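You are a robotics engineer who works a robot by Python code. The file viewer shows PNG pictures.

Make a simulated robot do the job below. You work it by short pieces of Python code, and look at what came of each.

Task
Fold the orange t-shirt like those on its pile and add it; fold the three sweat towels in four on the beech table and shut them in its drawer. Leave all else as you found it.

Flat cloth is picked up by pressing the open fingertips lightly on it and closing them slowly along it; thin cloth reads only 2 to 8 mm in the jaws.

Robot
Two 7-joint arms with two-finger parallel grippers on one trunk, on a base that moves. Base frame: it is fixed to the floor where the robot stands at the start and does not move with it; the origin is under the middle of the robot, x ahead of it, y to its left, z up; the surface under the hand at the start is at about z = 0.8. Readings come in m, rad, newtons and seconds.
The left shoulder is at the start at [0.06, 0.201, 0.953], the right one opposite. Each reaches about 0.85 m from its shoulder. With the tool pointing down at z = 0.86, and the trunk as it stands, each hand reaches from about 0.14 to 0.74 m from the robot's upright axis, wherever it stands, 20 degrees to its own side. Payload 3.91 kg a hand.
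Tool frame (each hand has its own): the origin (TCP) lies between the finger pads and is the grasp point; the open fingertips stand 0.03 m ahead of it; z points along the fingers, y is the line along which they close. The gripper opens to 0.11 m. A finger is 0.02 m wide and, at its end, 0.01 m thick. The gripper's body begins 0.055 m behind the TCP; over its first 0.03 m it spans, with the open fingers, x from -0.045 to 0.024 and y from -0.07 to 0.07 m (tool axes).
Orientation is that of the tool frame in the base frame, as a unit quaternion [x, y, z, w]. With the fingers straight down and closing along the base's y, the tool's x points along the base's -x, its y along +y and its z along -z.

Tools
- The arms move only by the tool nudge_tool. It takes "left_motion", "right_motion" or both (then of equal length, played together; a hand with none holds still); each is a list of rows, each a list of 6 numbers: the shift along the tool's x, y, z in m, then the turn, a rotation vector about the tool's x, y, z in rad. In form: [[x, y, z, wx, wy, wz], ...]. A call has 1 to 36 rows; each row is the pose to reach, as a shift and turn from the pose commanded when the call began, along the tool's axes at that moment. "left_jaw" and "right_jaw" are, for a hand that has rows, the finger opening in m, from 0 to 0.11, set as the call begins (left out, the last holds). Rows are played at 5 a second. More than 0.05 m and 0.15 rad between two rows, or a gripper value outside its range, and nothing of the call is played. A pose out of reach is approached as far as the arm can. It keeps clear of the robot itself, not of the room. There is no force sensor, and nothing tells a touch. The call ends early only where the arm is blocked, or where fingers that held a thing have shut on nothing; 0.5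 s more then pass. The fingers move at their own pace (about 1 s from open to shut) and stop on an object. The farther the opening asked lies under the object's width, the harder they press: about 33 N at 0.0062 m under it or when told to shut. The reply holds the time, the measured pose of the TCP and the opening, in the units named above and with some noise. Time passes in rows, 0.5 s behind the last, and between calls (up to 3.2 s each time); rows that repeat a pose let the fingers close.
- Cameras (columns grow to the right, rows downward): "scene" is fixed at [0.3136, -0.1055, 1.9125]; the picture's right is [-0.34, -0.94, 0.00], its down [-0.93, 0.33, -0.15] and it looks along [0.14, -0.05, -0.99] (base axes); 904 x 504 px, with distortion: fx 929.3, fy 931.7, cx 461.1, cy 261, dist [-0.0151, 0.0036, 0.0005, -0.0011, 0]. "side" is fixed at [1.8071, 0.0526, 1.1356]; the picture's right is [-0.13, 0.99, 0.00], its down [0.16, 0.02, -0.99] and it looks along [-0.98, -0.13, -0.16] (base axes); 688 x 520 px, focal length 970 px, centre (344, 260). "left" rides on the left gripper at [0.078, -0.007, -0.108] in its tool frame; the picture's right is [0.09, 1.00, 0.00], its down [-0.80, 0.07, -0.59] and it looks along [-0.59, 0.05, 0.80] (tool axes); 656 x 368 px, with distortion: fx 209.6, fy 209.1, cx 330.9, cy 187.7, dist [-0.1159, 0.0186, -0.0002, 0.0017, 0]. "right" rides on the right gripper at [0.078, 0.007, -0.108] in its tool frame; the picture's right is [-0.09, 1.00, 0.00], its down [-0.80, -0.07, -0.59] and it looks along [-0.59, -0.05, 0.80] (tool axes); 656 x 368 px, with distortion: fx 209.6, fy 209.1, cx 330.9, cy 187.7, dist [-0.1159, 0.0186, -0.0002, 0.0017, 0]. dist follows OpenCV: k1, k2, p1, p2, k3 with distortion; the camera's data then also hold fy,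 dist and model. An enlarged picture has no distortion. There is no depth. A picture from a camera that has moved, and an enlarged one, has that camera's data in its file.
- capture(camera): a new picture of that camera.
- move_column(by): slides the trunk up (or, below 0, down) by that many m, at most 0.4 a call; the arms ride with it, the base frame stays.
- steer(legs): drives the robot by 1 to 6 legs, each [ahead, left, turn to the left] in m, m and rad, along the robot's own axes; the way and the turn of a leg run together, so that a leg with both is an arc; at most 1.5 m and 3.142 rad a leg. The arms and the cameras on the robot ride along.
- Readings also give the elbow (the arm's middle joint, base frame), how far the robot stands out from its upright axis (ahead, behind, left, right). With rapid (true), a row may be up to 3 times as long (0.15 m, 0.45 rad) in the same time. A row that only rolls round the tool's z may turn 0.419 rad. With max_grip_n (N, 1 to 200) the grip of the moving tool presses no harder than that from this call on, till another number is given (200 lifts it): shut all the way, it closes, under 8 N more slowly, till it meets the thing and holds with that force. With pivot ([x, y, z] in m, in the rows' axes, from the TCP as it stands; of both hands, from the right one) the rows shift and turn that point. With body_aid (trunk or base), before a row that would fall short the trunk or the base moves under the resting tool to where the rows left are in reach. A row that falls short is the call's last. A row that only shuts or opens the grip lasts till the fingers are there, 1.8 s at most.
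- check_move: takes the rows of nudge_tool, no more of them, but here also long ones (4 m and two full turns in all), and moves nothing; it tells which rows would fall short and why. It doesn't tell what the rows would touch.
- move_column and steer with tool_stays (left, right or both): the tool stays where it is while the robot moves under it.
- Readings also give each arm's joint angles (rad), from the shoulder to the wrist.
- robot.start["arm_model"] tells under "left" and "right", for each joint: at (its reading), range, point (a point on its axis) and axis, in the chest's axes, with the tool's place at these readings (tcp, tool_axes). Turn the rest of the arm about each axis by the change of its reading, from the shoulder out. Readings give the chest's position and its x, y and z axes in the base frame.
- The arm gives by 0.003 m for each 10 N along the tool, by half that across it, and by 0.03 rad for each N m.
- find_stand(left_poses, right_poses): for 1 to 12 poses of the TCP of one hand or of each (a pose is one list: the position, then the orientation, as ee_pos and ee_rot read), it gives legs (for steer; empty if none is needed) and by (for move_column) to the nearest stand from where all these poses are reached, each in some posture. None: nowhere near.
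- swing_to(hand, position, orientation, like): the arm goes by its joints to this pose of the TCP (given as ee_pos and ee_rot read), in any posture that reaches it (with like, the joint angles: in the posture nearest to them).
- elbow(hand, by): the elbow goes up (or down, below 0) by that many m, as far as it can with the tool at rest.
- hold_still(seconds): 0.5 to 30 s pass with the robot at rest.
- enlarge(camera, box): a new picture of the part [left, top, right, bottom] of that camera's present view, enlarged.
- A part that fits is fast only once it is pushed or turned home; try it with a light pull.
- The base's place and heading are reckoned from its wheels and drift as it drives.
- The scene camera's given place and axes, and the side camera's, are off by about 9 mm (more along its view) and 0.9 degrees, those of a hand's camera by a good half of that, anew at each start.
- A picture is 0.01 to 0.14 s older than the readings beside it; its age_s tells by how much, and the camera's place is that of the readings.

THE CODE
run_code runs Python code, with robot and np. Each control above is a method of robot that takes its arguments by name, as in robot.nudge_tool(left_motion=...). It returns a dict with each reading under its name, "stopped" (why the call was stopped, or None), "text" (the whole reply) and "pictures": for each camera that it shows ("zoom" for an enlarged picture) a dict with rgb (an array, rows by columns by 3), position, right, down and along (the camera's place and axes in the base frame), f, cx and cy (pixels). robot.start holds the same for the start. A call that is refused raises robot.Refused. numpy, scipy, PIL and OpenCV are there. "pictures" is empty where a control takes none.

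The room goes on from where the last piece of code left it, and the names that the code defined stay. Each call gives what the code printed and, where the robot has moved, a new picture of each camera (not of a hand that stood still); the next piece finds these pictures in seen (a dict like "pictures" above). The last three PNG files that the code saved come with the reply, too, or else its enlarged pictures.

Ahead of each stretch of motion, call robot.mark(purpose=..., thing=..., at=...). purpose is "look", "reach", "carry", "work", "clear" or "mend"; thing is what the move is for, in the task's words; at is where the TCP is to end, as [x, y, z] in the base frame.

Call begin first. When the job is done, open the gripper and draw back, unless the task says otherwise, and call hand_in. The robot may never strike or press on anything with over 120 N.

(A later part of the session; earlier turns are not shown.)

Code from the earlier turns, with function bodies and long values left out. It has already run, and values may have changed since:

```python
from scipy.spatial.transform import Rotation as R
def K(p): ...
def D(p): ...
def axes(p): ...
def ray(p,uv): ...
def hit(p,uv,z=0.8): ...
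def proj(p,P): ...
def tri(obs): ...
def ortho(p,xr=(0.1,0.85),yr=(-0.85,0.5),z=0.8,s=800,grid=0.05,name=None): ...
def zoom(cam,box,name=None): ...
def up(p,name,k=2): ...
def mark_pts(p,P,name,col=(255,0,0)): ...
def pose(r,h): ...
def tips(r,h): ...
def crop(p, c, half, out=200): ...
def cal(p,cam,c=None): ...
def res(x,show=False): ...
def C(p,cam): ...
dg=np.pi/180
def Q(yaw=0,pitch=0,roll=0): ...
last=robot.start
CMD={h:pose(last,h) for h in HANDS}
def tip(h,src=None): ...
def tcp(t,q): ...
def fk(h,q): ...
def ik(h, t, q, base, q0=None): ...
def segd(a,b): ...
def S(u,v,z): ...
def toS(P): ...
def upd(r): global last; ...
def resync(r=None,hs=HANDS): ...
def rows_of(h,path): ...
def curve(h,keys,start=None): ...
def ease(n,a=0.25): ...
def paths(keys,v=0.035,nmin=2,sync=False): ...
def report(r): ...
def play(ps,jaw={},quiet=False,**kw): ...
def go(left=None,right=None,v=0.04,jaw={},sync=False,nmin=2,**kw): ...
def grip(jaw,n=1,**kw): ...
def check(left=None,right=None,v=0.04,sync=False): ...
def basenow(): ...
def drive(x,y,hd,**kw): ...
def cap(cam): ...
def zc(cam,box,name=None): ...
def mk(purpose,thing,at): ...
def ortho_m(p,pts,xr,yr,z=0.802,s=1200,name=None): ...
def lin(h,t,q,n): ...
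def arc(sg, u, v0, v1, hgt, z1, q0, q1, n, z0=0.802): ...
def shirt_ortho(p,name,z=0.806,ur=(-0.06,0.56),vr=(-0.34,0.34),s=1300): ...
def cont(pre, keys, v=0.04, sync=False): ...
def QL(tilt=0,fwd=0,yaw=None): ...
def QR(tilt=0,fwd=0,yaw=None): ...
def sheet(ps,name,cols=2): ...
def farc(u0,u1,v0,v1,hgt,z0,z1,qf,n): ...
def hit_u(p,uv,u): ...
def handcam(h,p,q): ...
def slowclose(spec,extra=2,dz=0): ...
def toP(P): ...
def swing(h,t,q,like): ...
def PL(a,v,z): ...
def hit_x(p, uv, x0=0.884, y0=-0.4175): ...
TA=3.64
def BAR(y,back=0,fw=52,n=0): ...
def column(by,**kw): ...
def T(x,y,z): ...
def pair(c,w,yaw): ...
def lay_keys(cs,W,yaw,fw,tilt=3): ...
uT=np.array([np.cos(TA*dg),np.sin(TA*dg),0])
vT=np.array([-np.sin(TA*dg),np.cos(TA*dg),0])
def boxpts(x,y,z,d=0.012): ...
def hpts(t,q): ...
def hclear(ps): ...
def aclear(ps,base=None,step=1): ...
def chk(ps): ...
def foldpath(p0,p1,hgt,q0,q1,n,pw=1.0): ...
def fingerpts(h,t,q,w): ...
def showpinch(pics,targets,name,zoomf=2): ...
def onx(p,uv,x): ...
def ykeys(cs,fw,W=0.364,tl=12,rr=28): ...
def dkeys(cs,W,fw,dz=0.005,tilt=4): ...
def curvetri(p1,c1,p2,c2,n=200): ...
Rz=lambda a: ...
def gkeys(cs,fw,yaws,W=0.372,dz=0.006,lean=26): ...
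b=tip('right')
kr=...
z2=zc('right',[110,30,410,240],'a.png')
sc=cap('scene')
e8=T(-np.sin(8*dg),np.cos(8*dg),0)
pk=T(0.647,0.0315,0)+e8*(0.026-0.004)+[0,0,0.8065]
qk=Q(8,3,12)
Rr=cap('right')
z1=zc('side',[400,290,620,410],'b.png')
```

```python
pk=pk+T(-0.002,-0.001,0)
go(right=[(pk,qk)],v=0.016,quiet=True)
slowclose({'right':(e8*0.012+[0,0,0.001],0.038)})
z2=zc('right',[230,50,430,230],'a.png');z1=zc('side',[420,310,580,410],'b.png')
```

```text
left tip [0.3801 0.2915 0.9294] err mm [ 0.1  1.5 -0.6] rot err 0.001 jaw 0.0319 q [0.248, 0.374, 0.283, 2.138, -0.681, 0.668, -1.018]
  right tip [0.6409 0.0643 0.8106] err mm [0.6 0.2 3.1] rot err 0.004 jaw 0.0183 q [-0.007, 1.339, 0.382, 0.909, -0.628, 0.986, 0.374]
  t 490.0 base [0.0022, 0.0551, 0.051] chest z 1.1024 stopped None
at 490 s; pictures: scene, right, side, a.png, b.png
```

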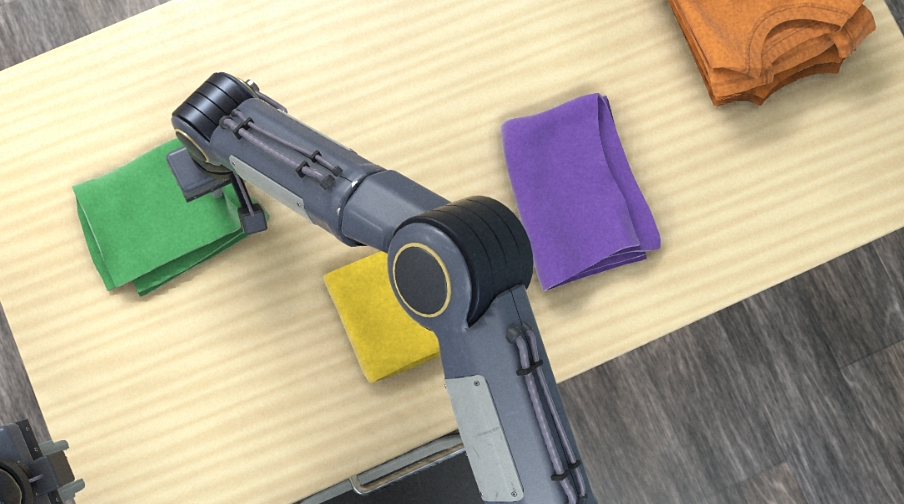

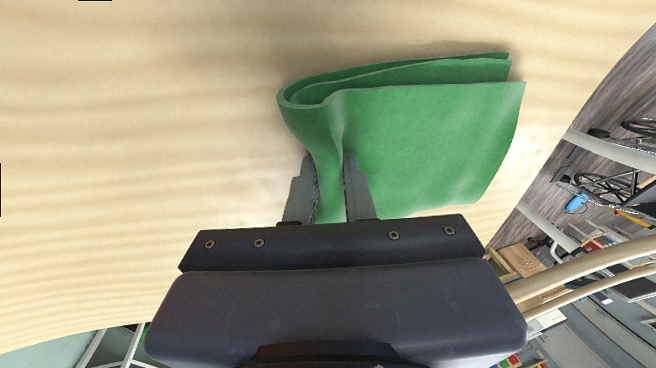

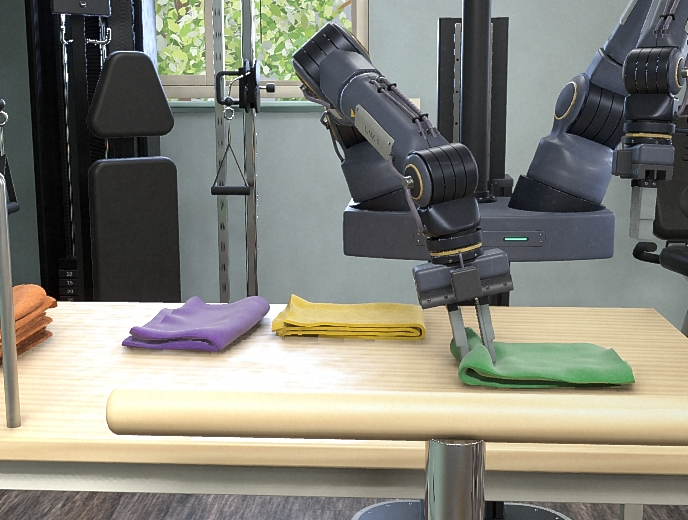

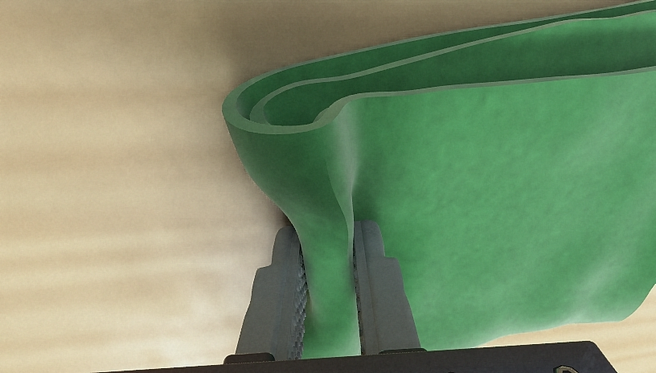

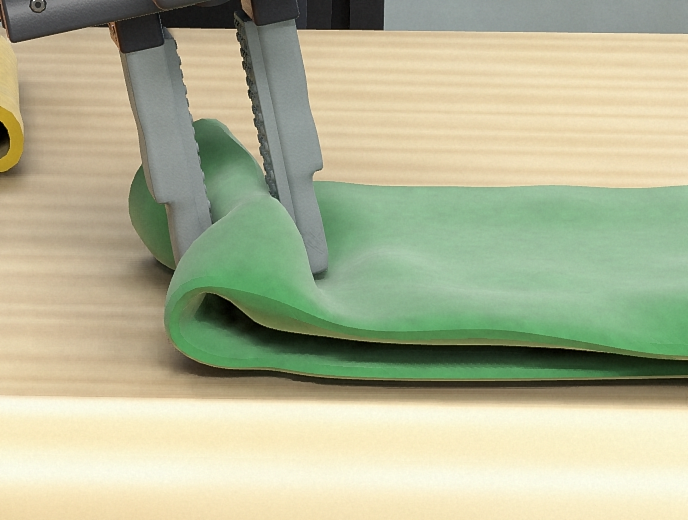

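```python
mk('carry','sweat towels',T(0.55,0.10,1.07))
r=play({'right':[(tip('right')+[0,0,0.002],CMD['right'][1])]},{'right':0},max_grip_n=25)
kr=[(T(0.636,0.085,0.89),Q(8,4,10)),(T(0.625,0.13,0.99),Q(15,8,4)),(T(0.59,0.125,1.05),Q(55,4,-4)),(T(0.55,0.10,1.07),QR(0,4,TA))]
if r['right_grip_width']>0.006: go(right=kr,v=0.03)
z2=zc('right',[240,30,420,200],'a.png');z1=zc('side',[420,120,620,340],'b.png')
```

```text
left tip [0.3799 0.2919 0.9293] err mm [-0.1  1.9 -0.7] rot err 0.001 jaw 0.0319 q [0.248, 0.374, 0.283, 2.138, -0.679, 0.668, -1.018]
  right tip [0.6407 0.0662 0.8122] err mm [0.4 1.9 2.7] rot err 0.006 jaw 0.0121 q [0.0, 1.339, 0.407, 0.913, -0.651, 0.991, 0.386]
  t 491.2 base [0.0022, 0.0552, 0.051] chest z 1.1022 stopped None
  left tip [0.3802 0.2918 0.9293] err mm [ 0.2  1.8 -0.7] rot err 0.001 jaw 0.0319 q [0.248, 0.372, 0.283, 2.138, -0.679, 0.67, -1.018]
  right tip [0.5502 0.1028 1.0708] err mm [0.3 3.  0.8] rot err 0.008 jaw 0.011 q [-0.23, 0.918, 0.623, 1.079, -0.799, 1.497, -0.74]
  t 497.3 base [0.0022, 0.0551, 0.051] chest z 1.1018 stopped None
at 498 s; pictures: scene, right, side, a.png, b.png
```

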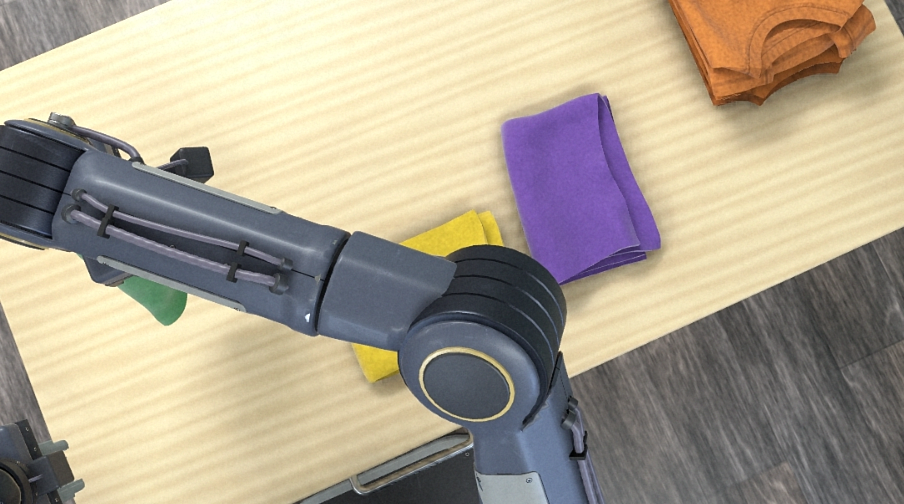

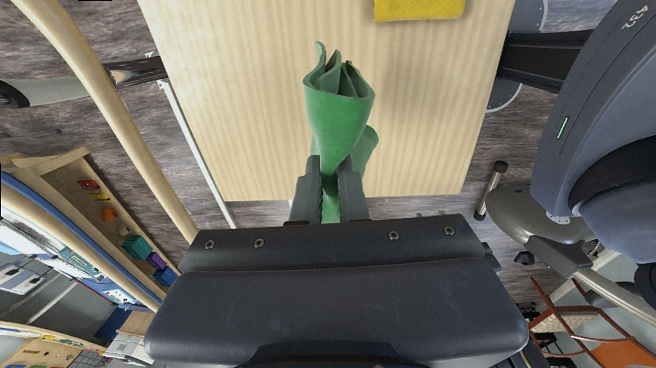

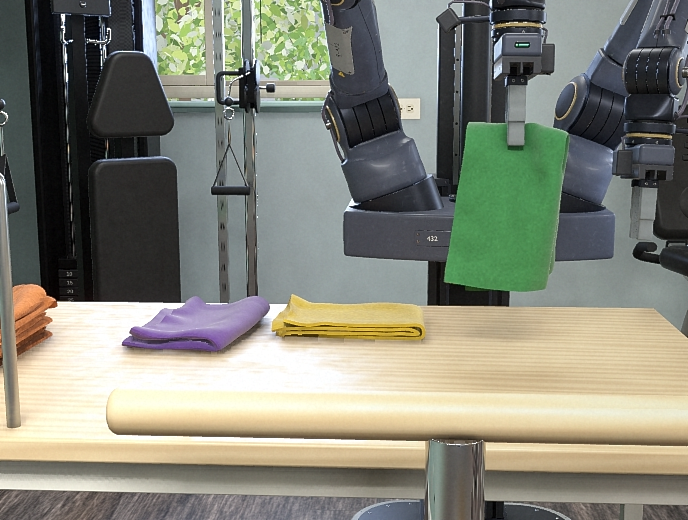

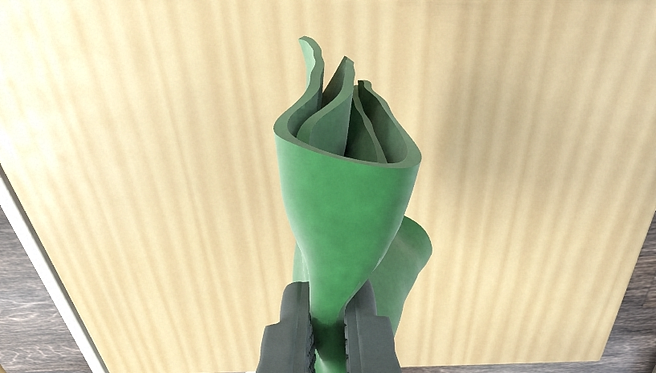

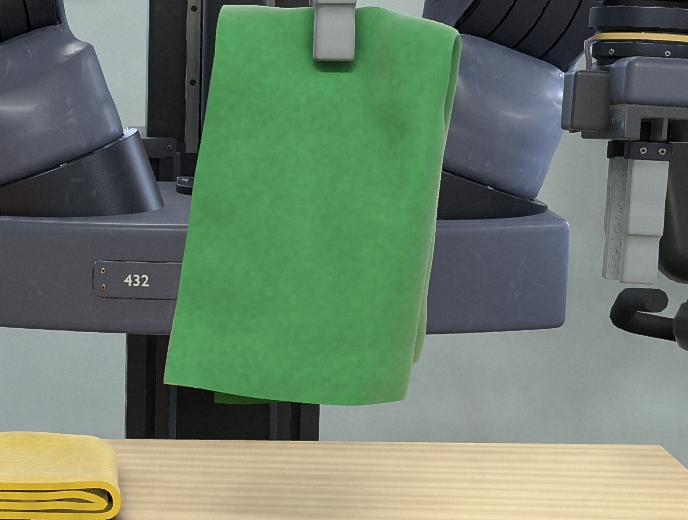

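```python
print(last['text'][-900:])
Rr=cap('right');L=cap('left');sd=cap('side');sc=cap('scene')
o=[ortho(p,(-1.2,0.5),(-1.2,0.9),0.0,300,0.2) for p in(Rr,L,sc)];sheet(o,'a.png',3)
zh=zc('scene',[280,400,540,504],'b.png')
for z in(0.72,0.74): print(hit(sc,[(352,488),(362,491),(472,441),(471,426)],z).round(3).tolist())
```

```text
t: 497.3
left_ee_pos: [0.3775, 0.2932, 0.9591]
left_ee_rot: [0.683, 0.729, 0.014, 0.049]
left_grip_width: 0.0319
left_joint angles: [0.248, 0.372, 0.283, 2.138, -0.679, 0.67, -1.018]
left_elbow: [0.164, 0.404, 1.387]
right_ee_pos: [0.5482, 0.1029, 1.1007]
right_ee_rot: [0.728, -0.685, 0.025, -0.022]
right_grip_width: 0.011
right_joint angles: [-0.23, 0.918, 0.623, 1.079, -0.799, 1.497, -0.74]
right_elbow: [0.3349, -0.14, 1.316]
right joints allow a turn about the tool's z of: [4.014, -2.269]
trunk travel left (down, up): [-0.546, 0.044]
robot x, y, heading: [0.0022, 0.0551, 0.051]
stands out: [0.6, 0.29, 0.41, 0.29]
chest position: [0.0052, 0.0574, 1.1018]
chest axes: [[0.9985, 0.0539, -0.0021], [-0.0539, 0.9985, -0.0006], [0.0021, 0.0007, 1.0]]
[[0.25, 0.053, 0.72], [0.242, 0.043, 0.72], [0.253, -0.107, 0.72], [0.27, -0.112, 0.72]]
[[0.251, 0.05, 0.74], [0.243, 0.04, 0.74], [0.254, -0.107, 0.74], [0.271, -0.112, 0.74]]
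at 499 s; pictures: a.png, b.png
```

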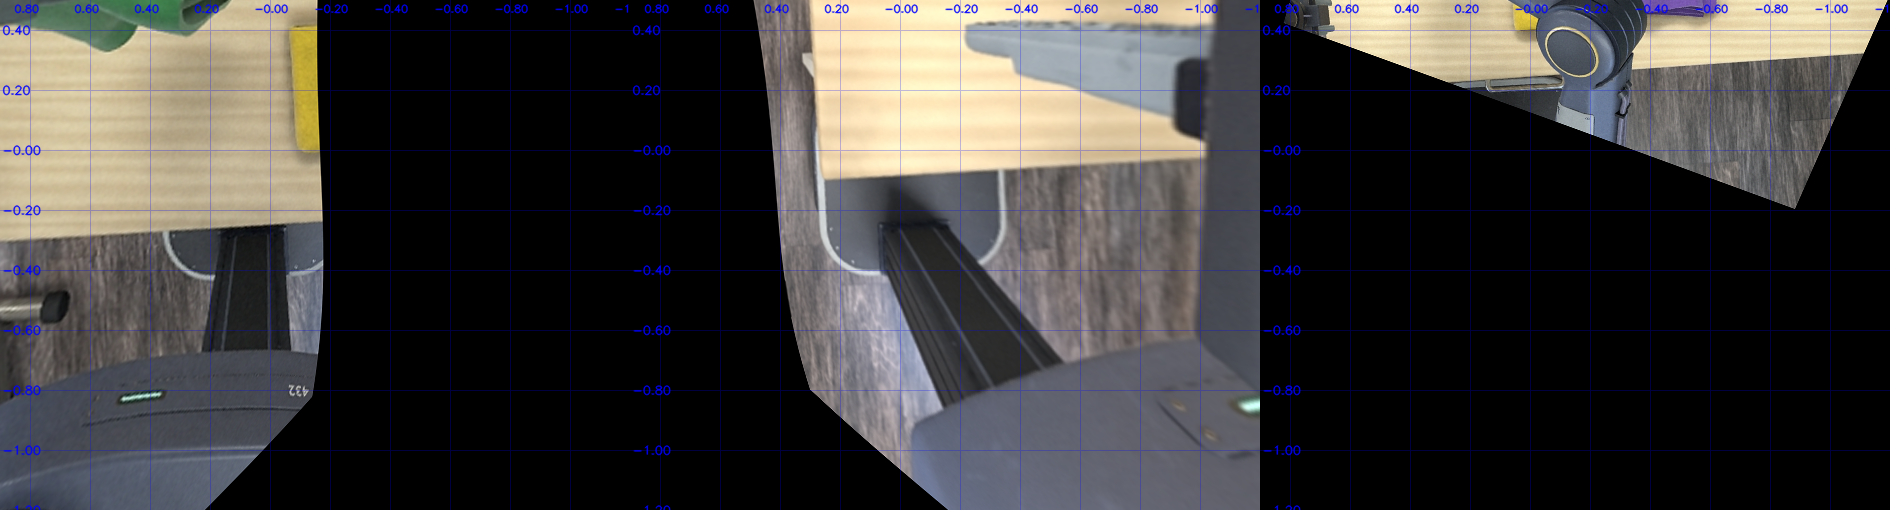

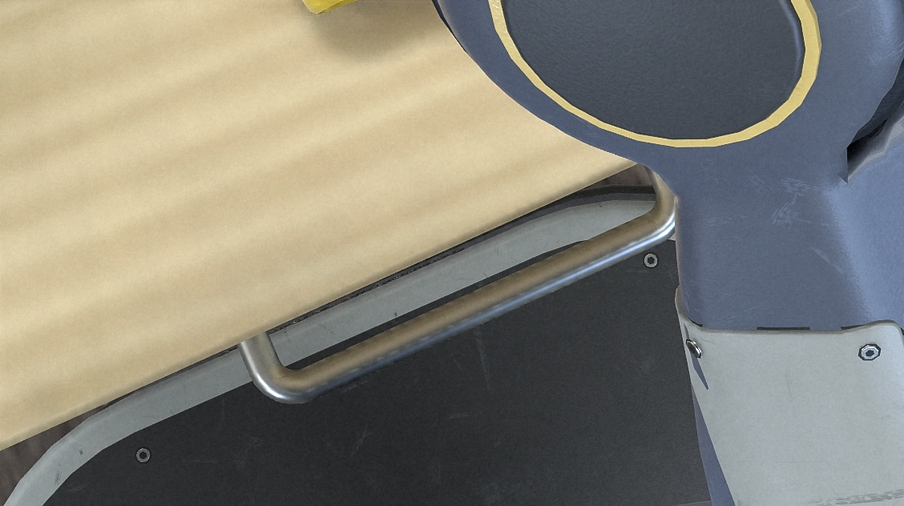

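```python
mk('reach','drawer',tip('left')+[-0.222,-0.315,0])
drive(-0.22,-0.26,0.06)
L=cap('left');sc=cap('scene');sd=cap('side');Rr=cap('right')
```

```text
left tip [ 0.1534 -0.0218  0.9295] err mm [0. 0. 0.] rot err 0.000 jaw 0.0319 q [0.248, 0.372, 0.283, 2.138, -0.679, 0.668, -1.018]
  right tip [ 0.3232 -0.2113  1.0704] err mm [0. 0. 0.] rot err 0.000 jaw 0.011 q [-0.229, 0.916, 0.623, 1.084, -0.799, 1.497, -0.738]
  t 501.4 base [-0.2259, -0.2575, 0.057] chest z 1.1018 stopped None
at 502 s; pictures: scene, right, left, side
```

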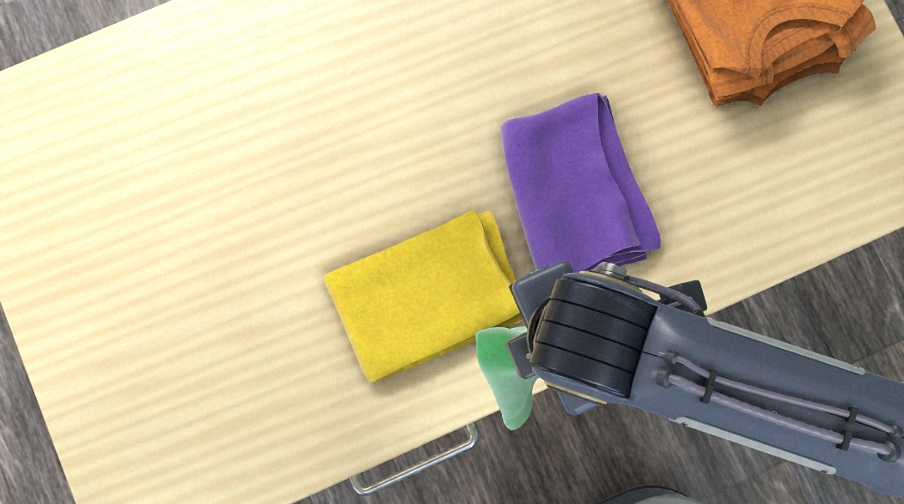

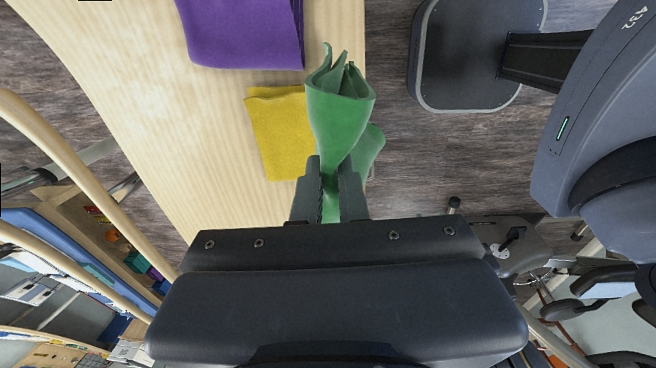

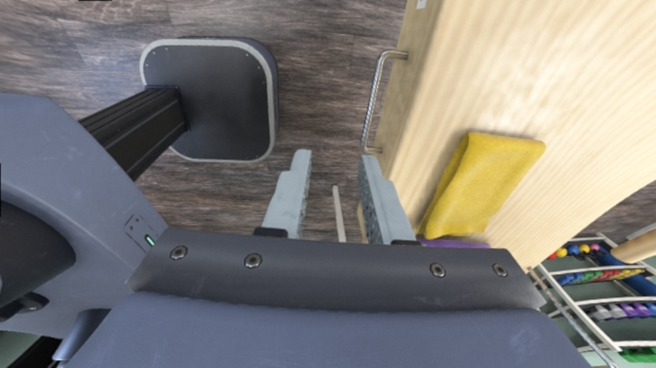

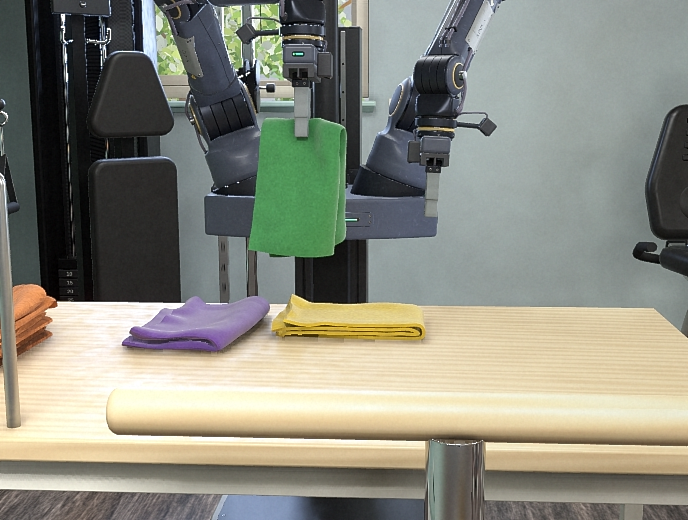

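```python
zl=zc('left',[345,20,445,170],'a.png');zh=zc('scene',[330,405,500,504],'b.png')
# offset: yellow corners by hand cameras versus the scene camera
print('scene',hit(sc,[(324,274),(372,382)],0.815),hit(sc,[(495,213)],0.812))
print('left',hit(L,[(545,143),(468,132)],0.815),'right',hit(Rr,[(267,181)],0.815))
print('edge left cam',hit(L,[(441,0),(415,80),(387,175)],0.797),'edge scene',hit(sc,[(300,502),(400,455),(480,419)],0.797))
print(proj(sd,[tip('left'),tip('right')]))
```

```text
scene [[ 0.4995 -0.0089  0.815 ]
 [ 0.3603 -0.0208  0.815 ]] [[ 0.5    -0.2253  0.812 ]]
left [[ 0.4962 -0.0158  0.815 ]
 [ 0.3472 -0.0223  0.815 ]] right [[ 0.4979 -0.0167  0.815 ]]
edge left cam [[ 0.2546  0.1038  0.797 ]
 [ 0.256   0.0231  0.797 ]
 [ 0.2662 -0.1161  0.797 ]] edge scene [[ 0.2591  0.1047  0.797 ]
 [ 0.2699 -0.0225  0.797 ]
 [ 0.2769 -0.1249  0.797 ]]
[[426.5028 215.8033]
 [298.6095 136.5948]]
at 505 s; pictures: a.png, b.png
```

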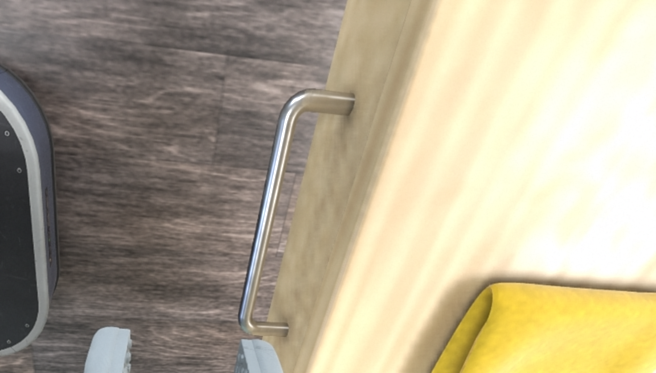

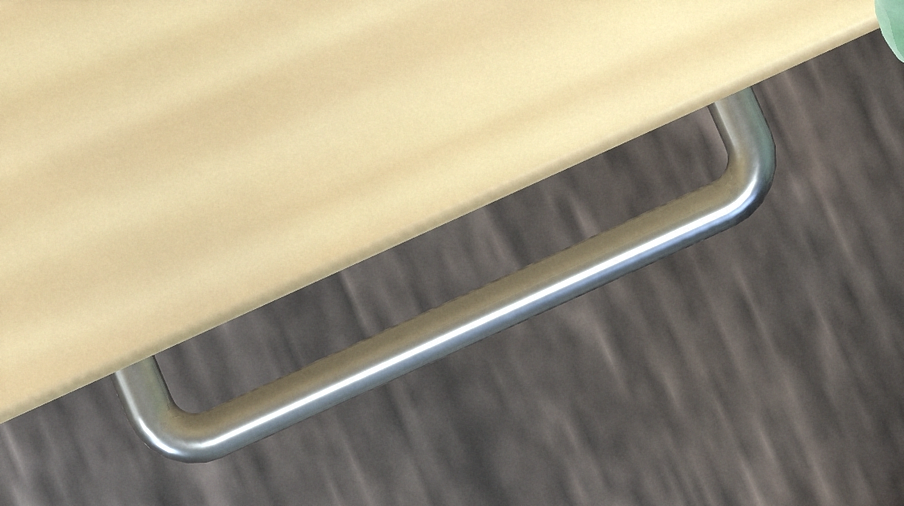

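```python
OFF=T(0.004,0.007,0)   # fixed-camera frame minus hand frame
def sh(p): o=dict(p);o['position']=np.array(p['position'])-OFF;return o
h1=tri([(zl,(292,103)),(sh(zh),(168,428))]);h2=tri([(zl,(247,323)),(sh(zh),(750,195))]);print(h1,h2)
zb=(h1[0][2]+h2[0][2])/2
print('post roots',hit(zl,[(352,104),(287,330)],zb))
print('bar',hit(sh(zh),[(250,420),(650,245)],zb),'dia',np.linalg.norm(hit(zh,[(440,312)],zb)-hit(zh,[(460,357)],zb)))
xp=hit(zl,[(352,104)],zb)[0][0]
print('panel bottom',onx(zl,(347,0),xp-0.002),onx(zl,(283,255),xp+0.005),'panel top?',onx(zl,(422,0),xp-0.002))
z2=zc('left',[380,0,470,60],'a.png')
```

```text
(array([0.24  , 0.0387, 0.7013]), [array([ 1.5, -2. ]), array([5.1, 0.9])]) (array([ 0.2459, -0.1144,  0.7163]), [array([-0.7,  0.4]), array([-2.5, -1.1])])
post roots [[ 0.276   0.0433  0.7088]
 [ 0.2859 -0.1204  0.7088]]
bar [[ 0.2359  0.0194  0.7088]
 [ 0.242  -0.0874  0.7088]] dia 0.01195492925361206
panel bottom [0.274  0.0956 0.65  ] [ 0.281  -0.0736  0.6593] panel top? [0.274  0.0914 0.7547]
at 505 s; pictures: a.png
```

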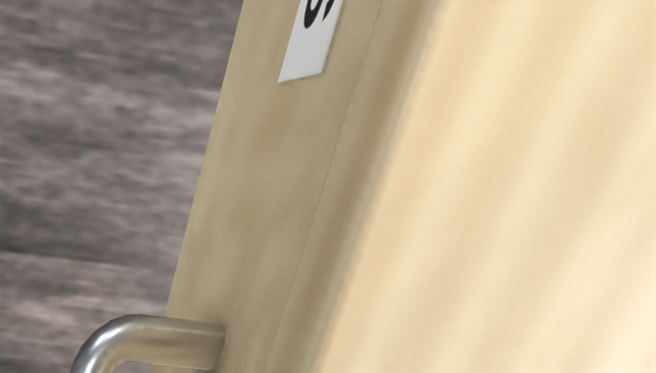

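```python
def QH(tilt,fwd): return R.from_rotvec(-vT*fwd*dg)*QL(tilt,0,TA)
bar=T(0.2373,-0.005,0.708)
def onbar(pull,q,depth=0.018): return bar-uT*pull+q.apply([0,0,depth])
qh=QH(25,42)
for fe,te in[(42,25),(25,25),(15,25)]:
    qe=QH(te,fe)
    kl=[(onbar(0,qh,-0.04),qh),(onbar(0,qh),qh),(onbar(0.15,QH(25,(42+fe)/2)),QH(25,(42+fe)/2)),(onbar(0.30,qe),qe)]
    A=paths({'left':kl},0.035);chk(A);aclear(A,step=40)
P=hpts(onbar(0,qh),qh);print('max x below table top',P[P[:,2]<0.803][:,0].max(),P[(P[:,2]<0.803)&(P[:,2]>0.76)][:,0].max())
```

```text
27 rows every row is in reach
[(0, np.float64(0.275), np.float64(0.0)), (26, np.float64(0.403), np.float64(0.0))]
{'left': array([ 1.53,  1.32, -0.1 ,  2.28, -1.31, -0.78, -2.28]), 'right': array([-0.23,  0.93,  0.62,  1.05, -0.8 ,  1.5 , -0.75])}
26 rows every row is in reach
[(0, np.float64(0.276), np.float64(0.0)), (25, np.float64(0.403), np.float64(0.0))]
{'left': array([ 1.14,  1.24, -0.2 ,  2.37, -0.96, -0.76, -2.12]), 'right': array([-0.23,  0.93,  0.62,  1.05, -0.8 ,  1.5 , -0.75])}
26 rows every row is in reach
[(0, np.float64(0.276), np.float64(0.0)), (25, np.float64(0.403), np.float64(0.0))]
{'left': array([ 0.94,  1.19, -0.24,  2.38, -0.85, -0.65, -1.94]), 'right': array([-0.23,  0.93,  0.62,  1.05, -0.8 ,  1.5 , -0.75])}
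max x below table top 0.2768811944182503 0.2522603854140563
at 505 s; pictures: scene, side
```

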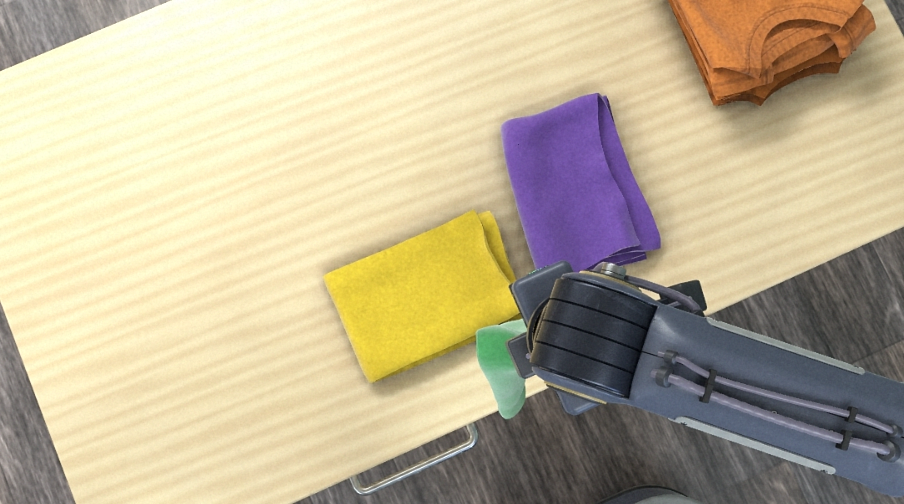

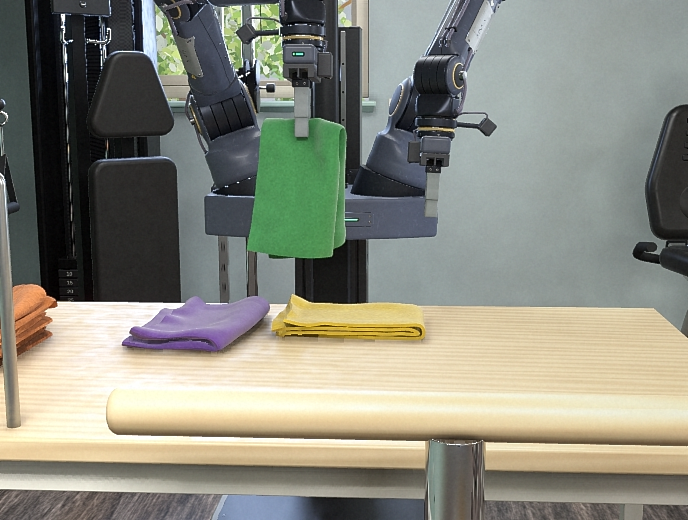

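```python
mk('reach','drawer',onbar(0,qh))
go(left=[(onbar(0,qh,-0.03),qh)],v=0.035,jaw={'left':0.036},max_grip_n=200)
zl2=zc('left',[250,40,420,230],'a.png')
mark_pts(zl2,[bar+vT*d for d in(0.03,0.015,0,-0.015,-0.05)]+list(fingerpts(None,onbar(0,qh),qh,0.036)),'a.png')
```

```text
left tip [0.2196 0.0052 0.7285] err mm [ 1.3 -1.3  0.3] rot err 0.002 jaw 0.0361 q [0.382, 1.133, -0.323, 1.984, -0.995, -0.883, -1.293]
  right tip [ 0.3236 -0.211   1.0702] err mm [ 0.4  0.3 -0.2] rot err 0.000 jaw 0.011 q [-0.229, 0.916, 0.623, 1.084, -0.799, 1.496, -0.738]
  t 507.3 base [-0.2259, -0.2575, 0.057] chest z 1.102 stopped None
at 507 s; pictures: scene, left, side, a.png
```

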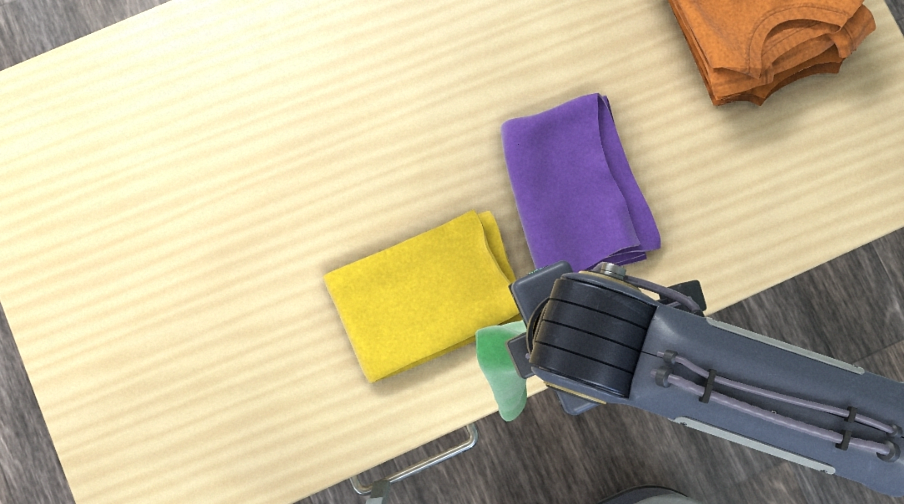

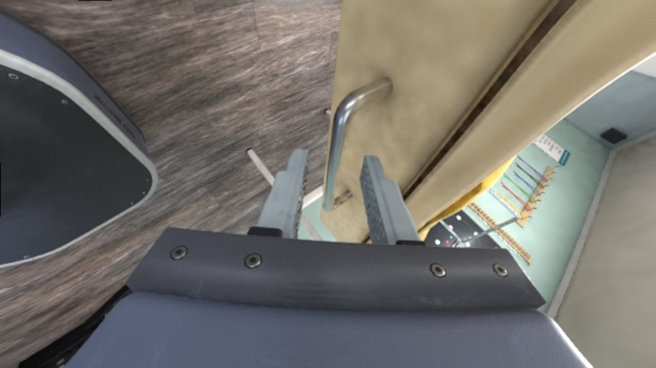

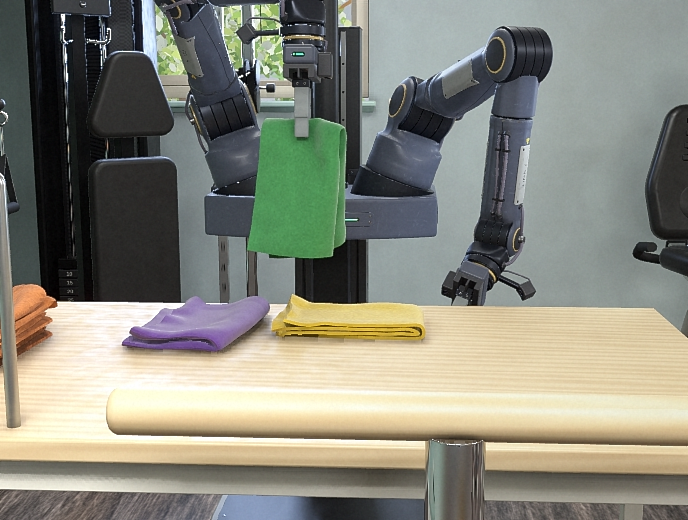

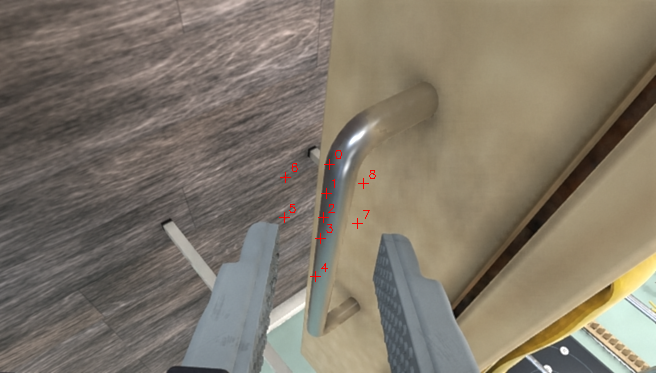

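```python
zl2=zc('left',[250,40,420,230])
print(tri([(zl,(292,103)),(zl2,(351,133))]),tri([(zl,(352,104)),(zl2,(430,99))]),tri([(zl,(247,323)),(zl2,(317,328))]),tri([(zl,(287,330)),(zl2,(355,303))]))
b2=curvetri(zl2,[(342,170),(335,215),(326,270)],zl,[(287,115),(270,195),(255,275),(248,310)]);print(b2)
```

```text
(array([0.237 , 0.039 , 0.7124]), [array([ 2.3, -1.4]), array([-3.4,  2.9])]) (array([0.2726, 0.0436, 0.7167]), [array([ 0., -0.]), array([ 0.1, -0.1])]) (array([ 0.2462, -0.1149,  0.7147]), [array([-0.8,  0.1]), array([ 0.9, -0.6])]) (array([ 0.2824, -0.1173,  0.7152]), [array([-0.7,  0.1]), array([ 0.7, -0.5])])
[[ 0.2339  0.0286  0.7158]
 [ 0.2351  0.0054  0.7163]
 [ 0.2388 -0.038   0.7156]]
at 507 s; pictures: 749_zoom.png
```

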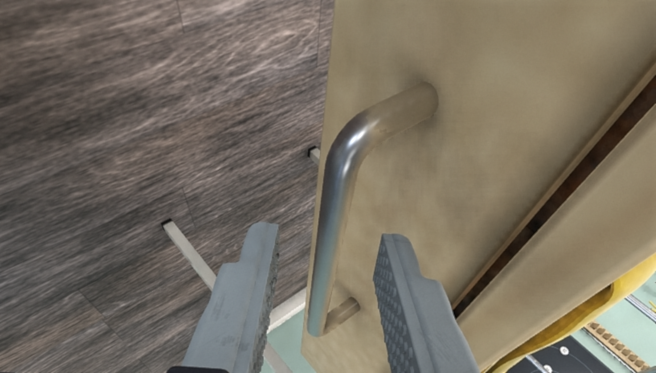

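```python
bar=T(0.236,-0.005,0.7155)
go(left=[(onbar(0,qh,0.016),qh)],v=0.02,quiet=True)
r=grip({'left':0},max_grip_n=25)
if 0.007<r['left_grip_width']<0.016:
    mk('work','drawer',onbar(0.2,qh,0.016))
    go(left=[(onbar(0.2,qh,0.016),qh)],v=0.022)
```

```text
left tip [ 0.2458 -0.0123  0.7043] err mm [-0.3 -1.1 -0.4] rot err 0.007 jaw 0.0119 q [0.353, 1.218, -0.283, 1.883, -0.937, -0.841, -1.274]
  right tip [ 0.3235 -0.2108  1.0704] err mm [0.3 0.5 0. ] rot err 0.000 jaw 0.011 q [-0.229, 0.916, 0.623, 1.084, -0.799, 1.496, -0.738]
  t 510.1 base [-0.2259, -0.2575, 0.057] chest z 1.1019 stopped None
  left tip [ 0.05   -0.0248  0.7044] err mm [ 3.3 -1.1 -0.4] rot err 0.009 jaw 0.0119 q [0.627, 1.391, -0.457, 2.269, -0.979, -1.332, -1.784]
  right tip [ 0.3236 -0.2109  1.0702] err mm [ 0.4  0.4 -0.2] rot err 0.000 jaw 0.011 q [-0.229, 0.916, 0.623, 1.086, -0.799, 1.496, -0.738]
  t 512.8 base [-0.2259, -0.2574, 0.057] chest z 1.102 stopped None
at 513 s; pictures: scene, left, side
```

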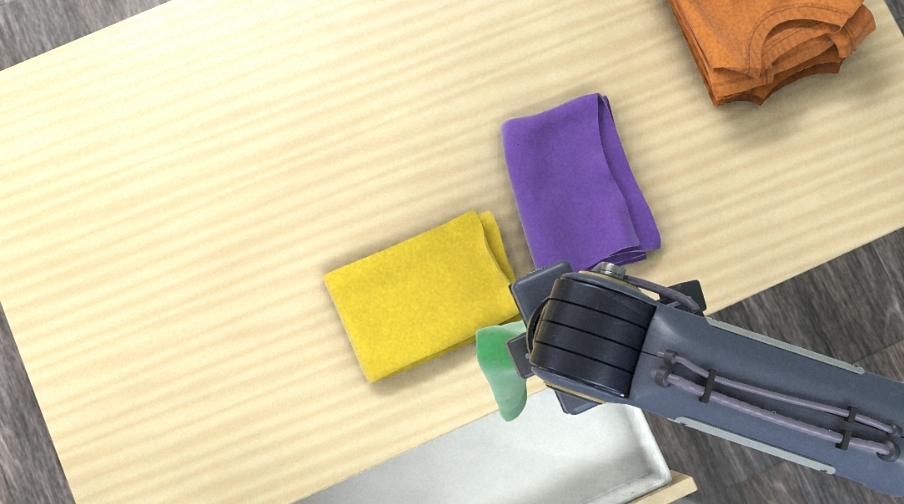

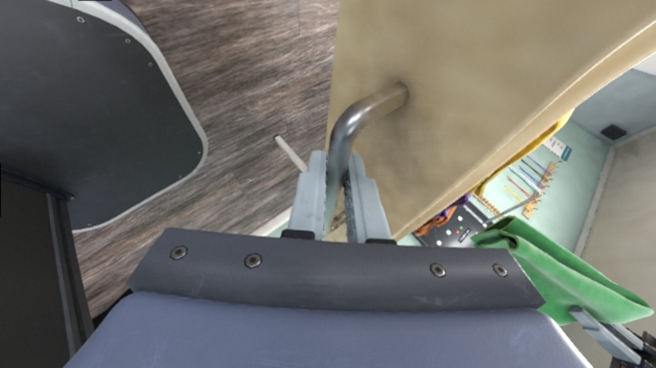

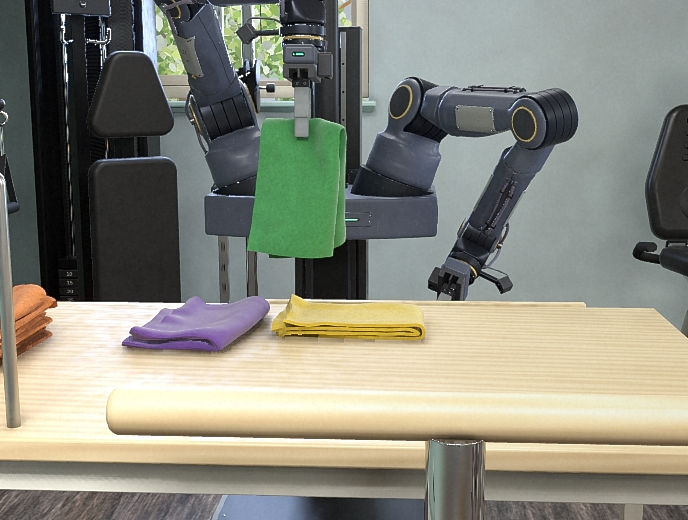

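```python
Rr=cap('right');sc=cap('scene');sd=cap('side')
zr=zc('right',[330,40,520,240],'a.png');zd=zc('scene',[520,370,720,504],'b.png');zs=zc('side',[150,380,688,520],'c.png')
print(hit(sc,[(697,488),(690,476),(673,471)],0.765),hit(sd,[(584,303)],0.765))
```

```text
[[ 0.1098 -0.3431  0.765 ]
 [ 0.1258 -0.3404  0.765 ]
 [ 0.1383 -0.3232  0.765 ]] [[0.0639 0.2565 0.765 ]]
at 513 s; pictures: a.png, b.png, c.png
```

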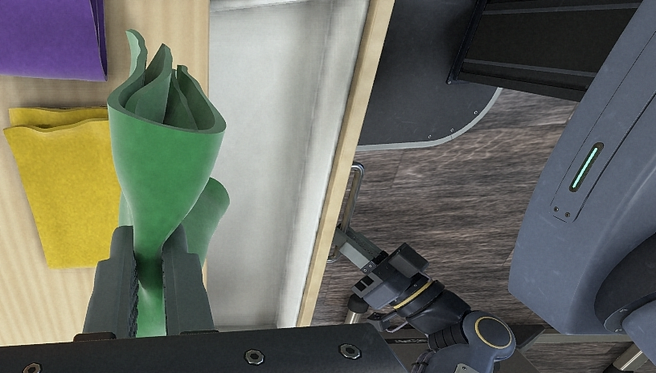

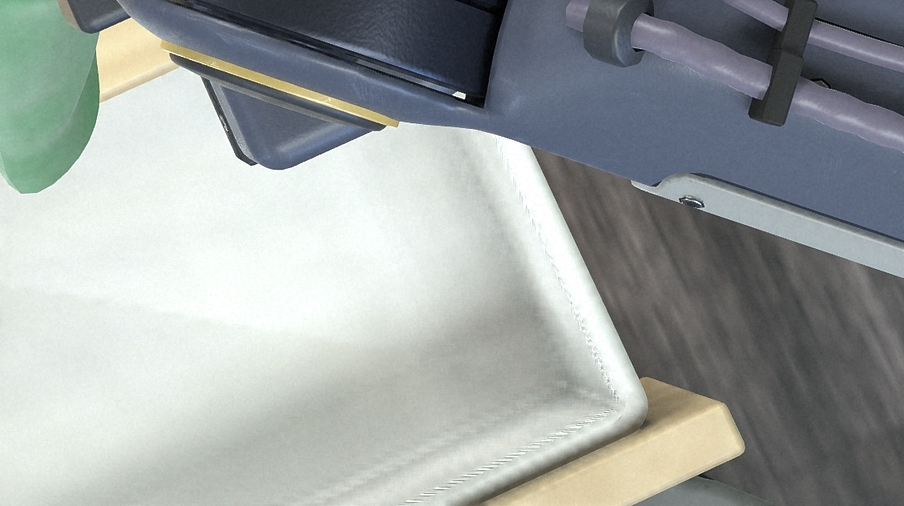

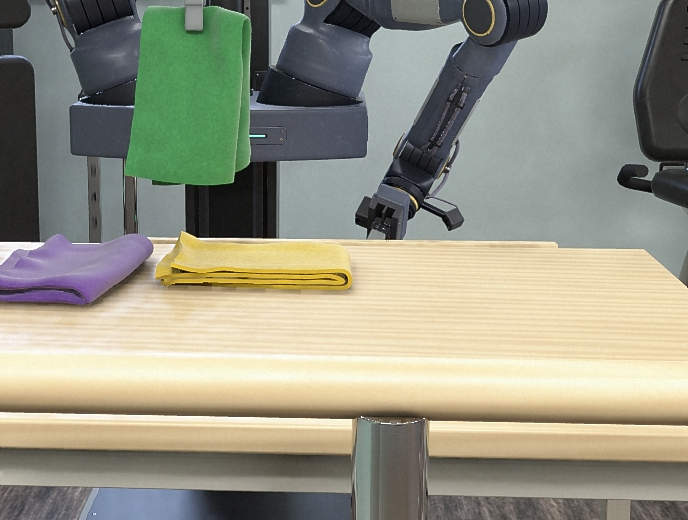

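```python
mk('work','drawer',onbar(0.29,qh,0.016))
for d in(0.25,0.29):
    r=go(left=[(onbar(d,qh,0.016),qh)],v=0.018)
    err=(pose(r,'left')[0]-CMD['left'][0])@uT
    if r['stopped'] or err>0.006: break
print(d,err)
```

```text
left tip [ 0.0006 -0.028   0.7044] err mm [ 3.8 -1.1 -0.4] rot err 0.007 jaw 0.0119 q [0.744, 1.475, -0.531, 2.302, -1.065, -1.44, -1.911]
  right tip [ 0.3236 -0.2107  1.0703] err mm [ 0.4  0.6 -0.1] rot err 0.000 jaw 0.011 q [-0.229, 0.916, 0.623, 1.084, -0.799, 1.496, -0.738]
  t 514.0 base [-0.2259, -0.2574, 0.057] chest z 1.102 stopped None
  left tip [-0.0397 -0.0306  0.7044] err mm [ 3.5 -1.2 -0.4] rot err 0.007 jaw 0.0119 q [0.838, 1.552, -0.611, 2.307, -1.141, -1.525, -2.002]
  right tip [ 0.3234 -0.2107  1.0704] err mm [0.2 0.6 0. ] rot err 0.000 jaw 0.011 q [-0.229, 0.916, 0.623, 1.084, -0.799, 1.496, -0.738]
  t 515.0 base [-0.2259, -0.2574, 0.057] chest z 1.102 stopped None
0.29 0.0033833318655048135
at 515 s; pictures: scene, left, side
```

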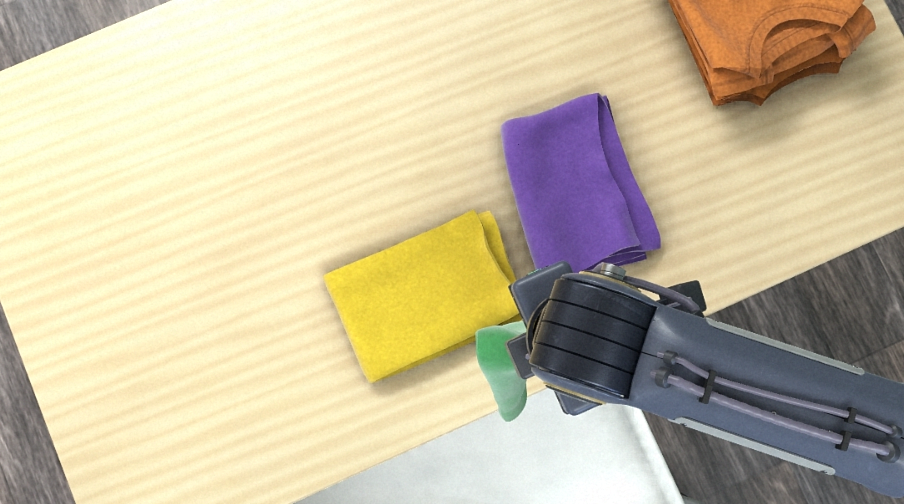

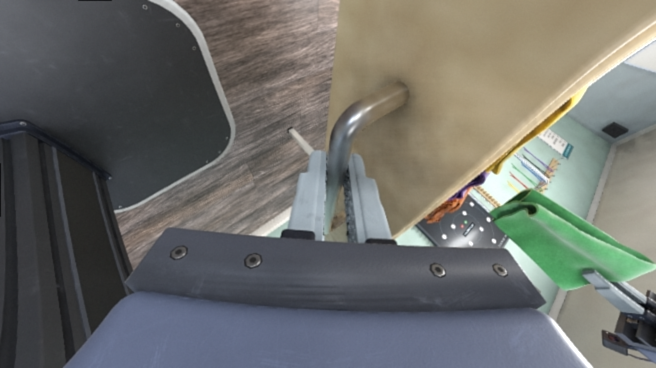

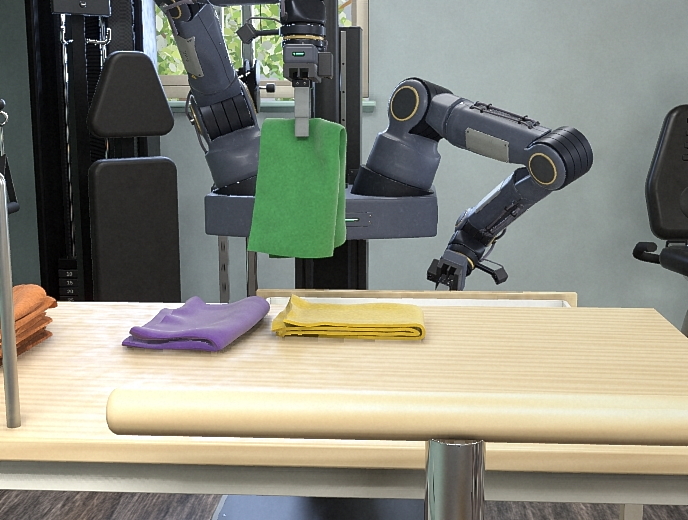

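```python
A=paths({'left':[(onbar(0.33,qh,0.016),qh)]},0.012);chk(A)
mk('work','drawer',onbar(0.33,qh,0.016))
r=play(A);err=(pose(r,'left')[0]-CMD['left'][0])@uT;print(err)
Rr=cap('right');zr=zc('right',[340,30,520,240],'a.png');zd=zc('scene',[520,370,720,504],'b.png');zs=zc('side',[240,270,600,330],'c.png')
```

```text
5 rows every row is in reach
  left tip [-0.08   -0.0332  0.7044] err mm [ 3.1 -1.2 -0.4] rot err 0.007 jaw 0.0119 q [0.956, 1.62, -0.689, 2.292, -1.23, -1.59, -2.094]
  right tip [ 0.3236 -0.2109  1.0703] err mm [ 0.4  0.4 -0.1] rot err 0.000 jaw 0.011 q [-0.229, 0.916, 0.623, 1.084, -0.799, 1.496, -0.738]
  t 516.4 base [-0.2259, -0.2575, 0.057] chest z 1.102 stopped None
0.0029995642325934967
at 516 s; pictures: scene, left, side, a.png, b.png, c.png
```

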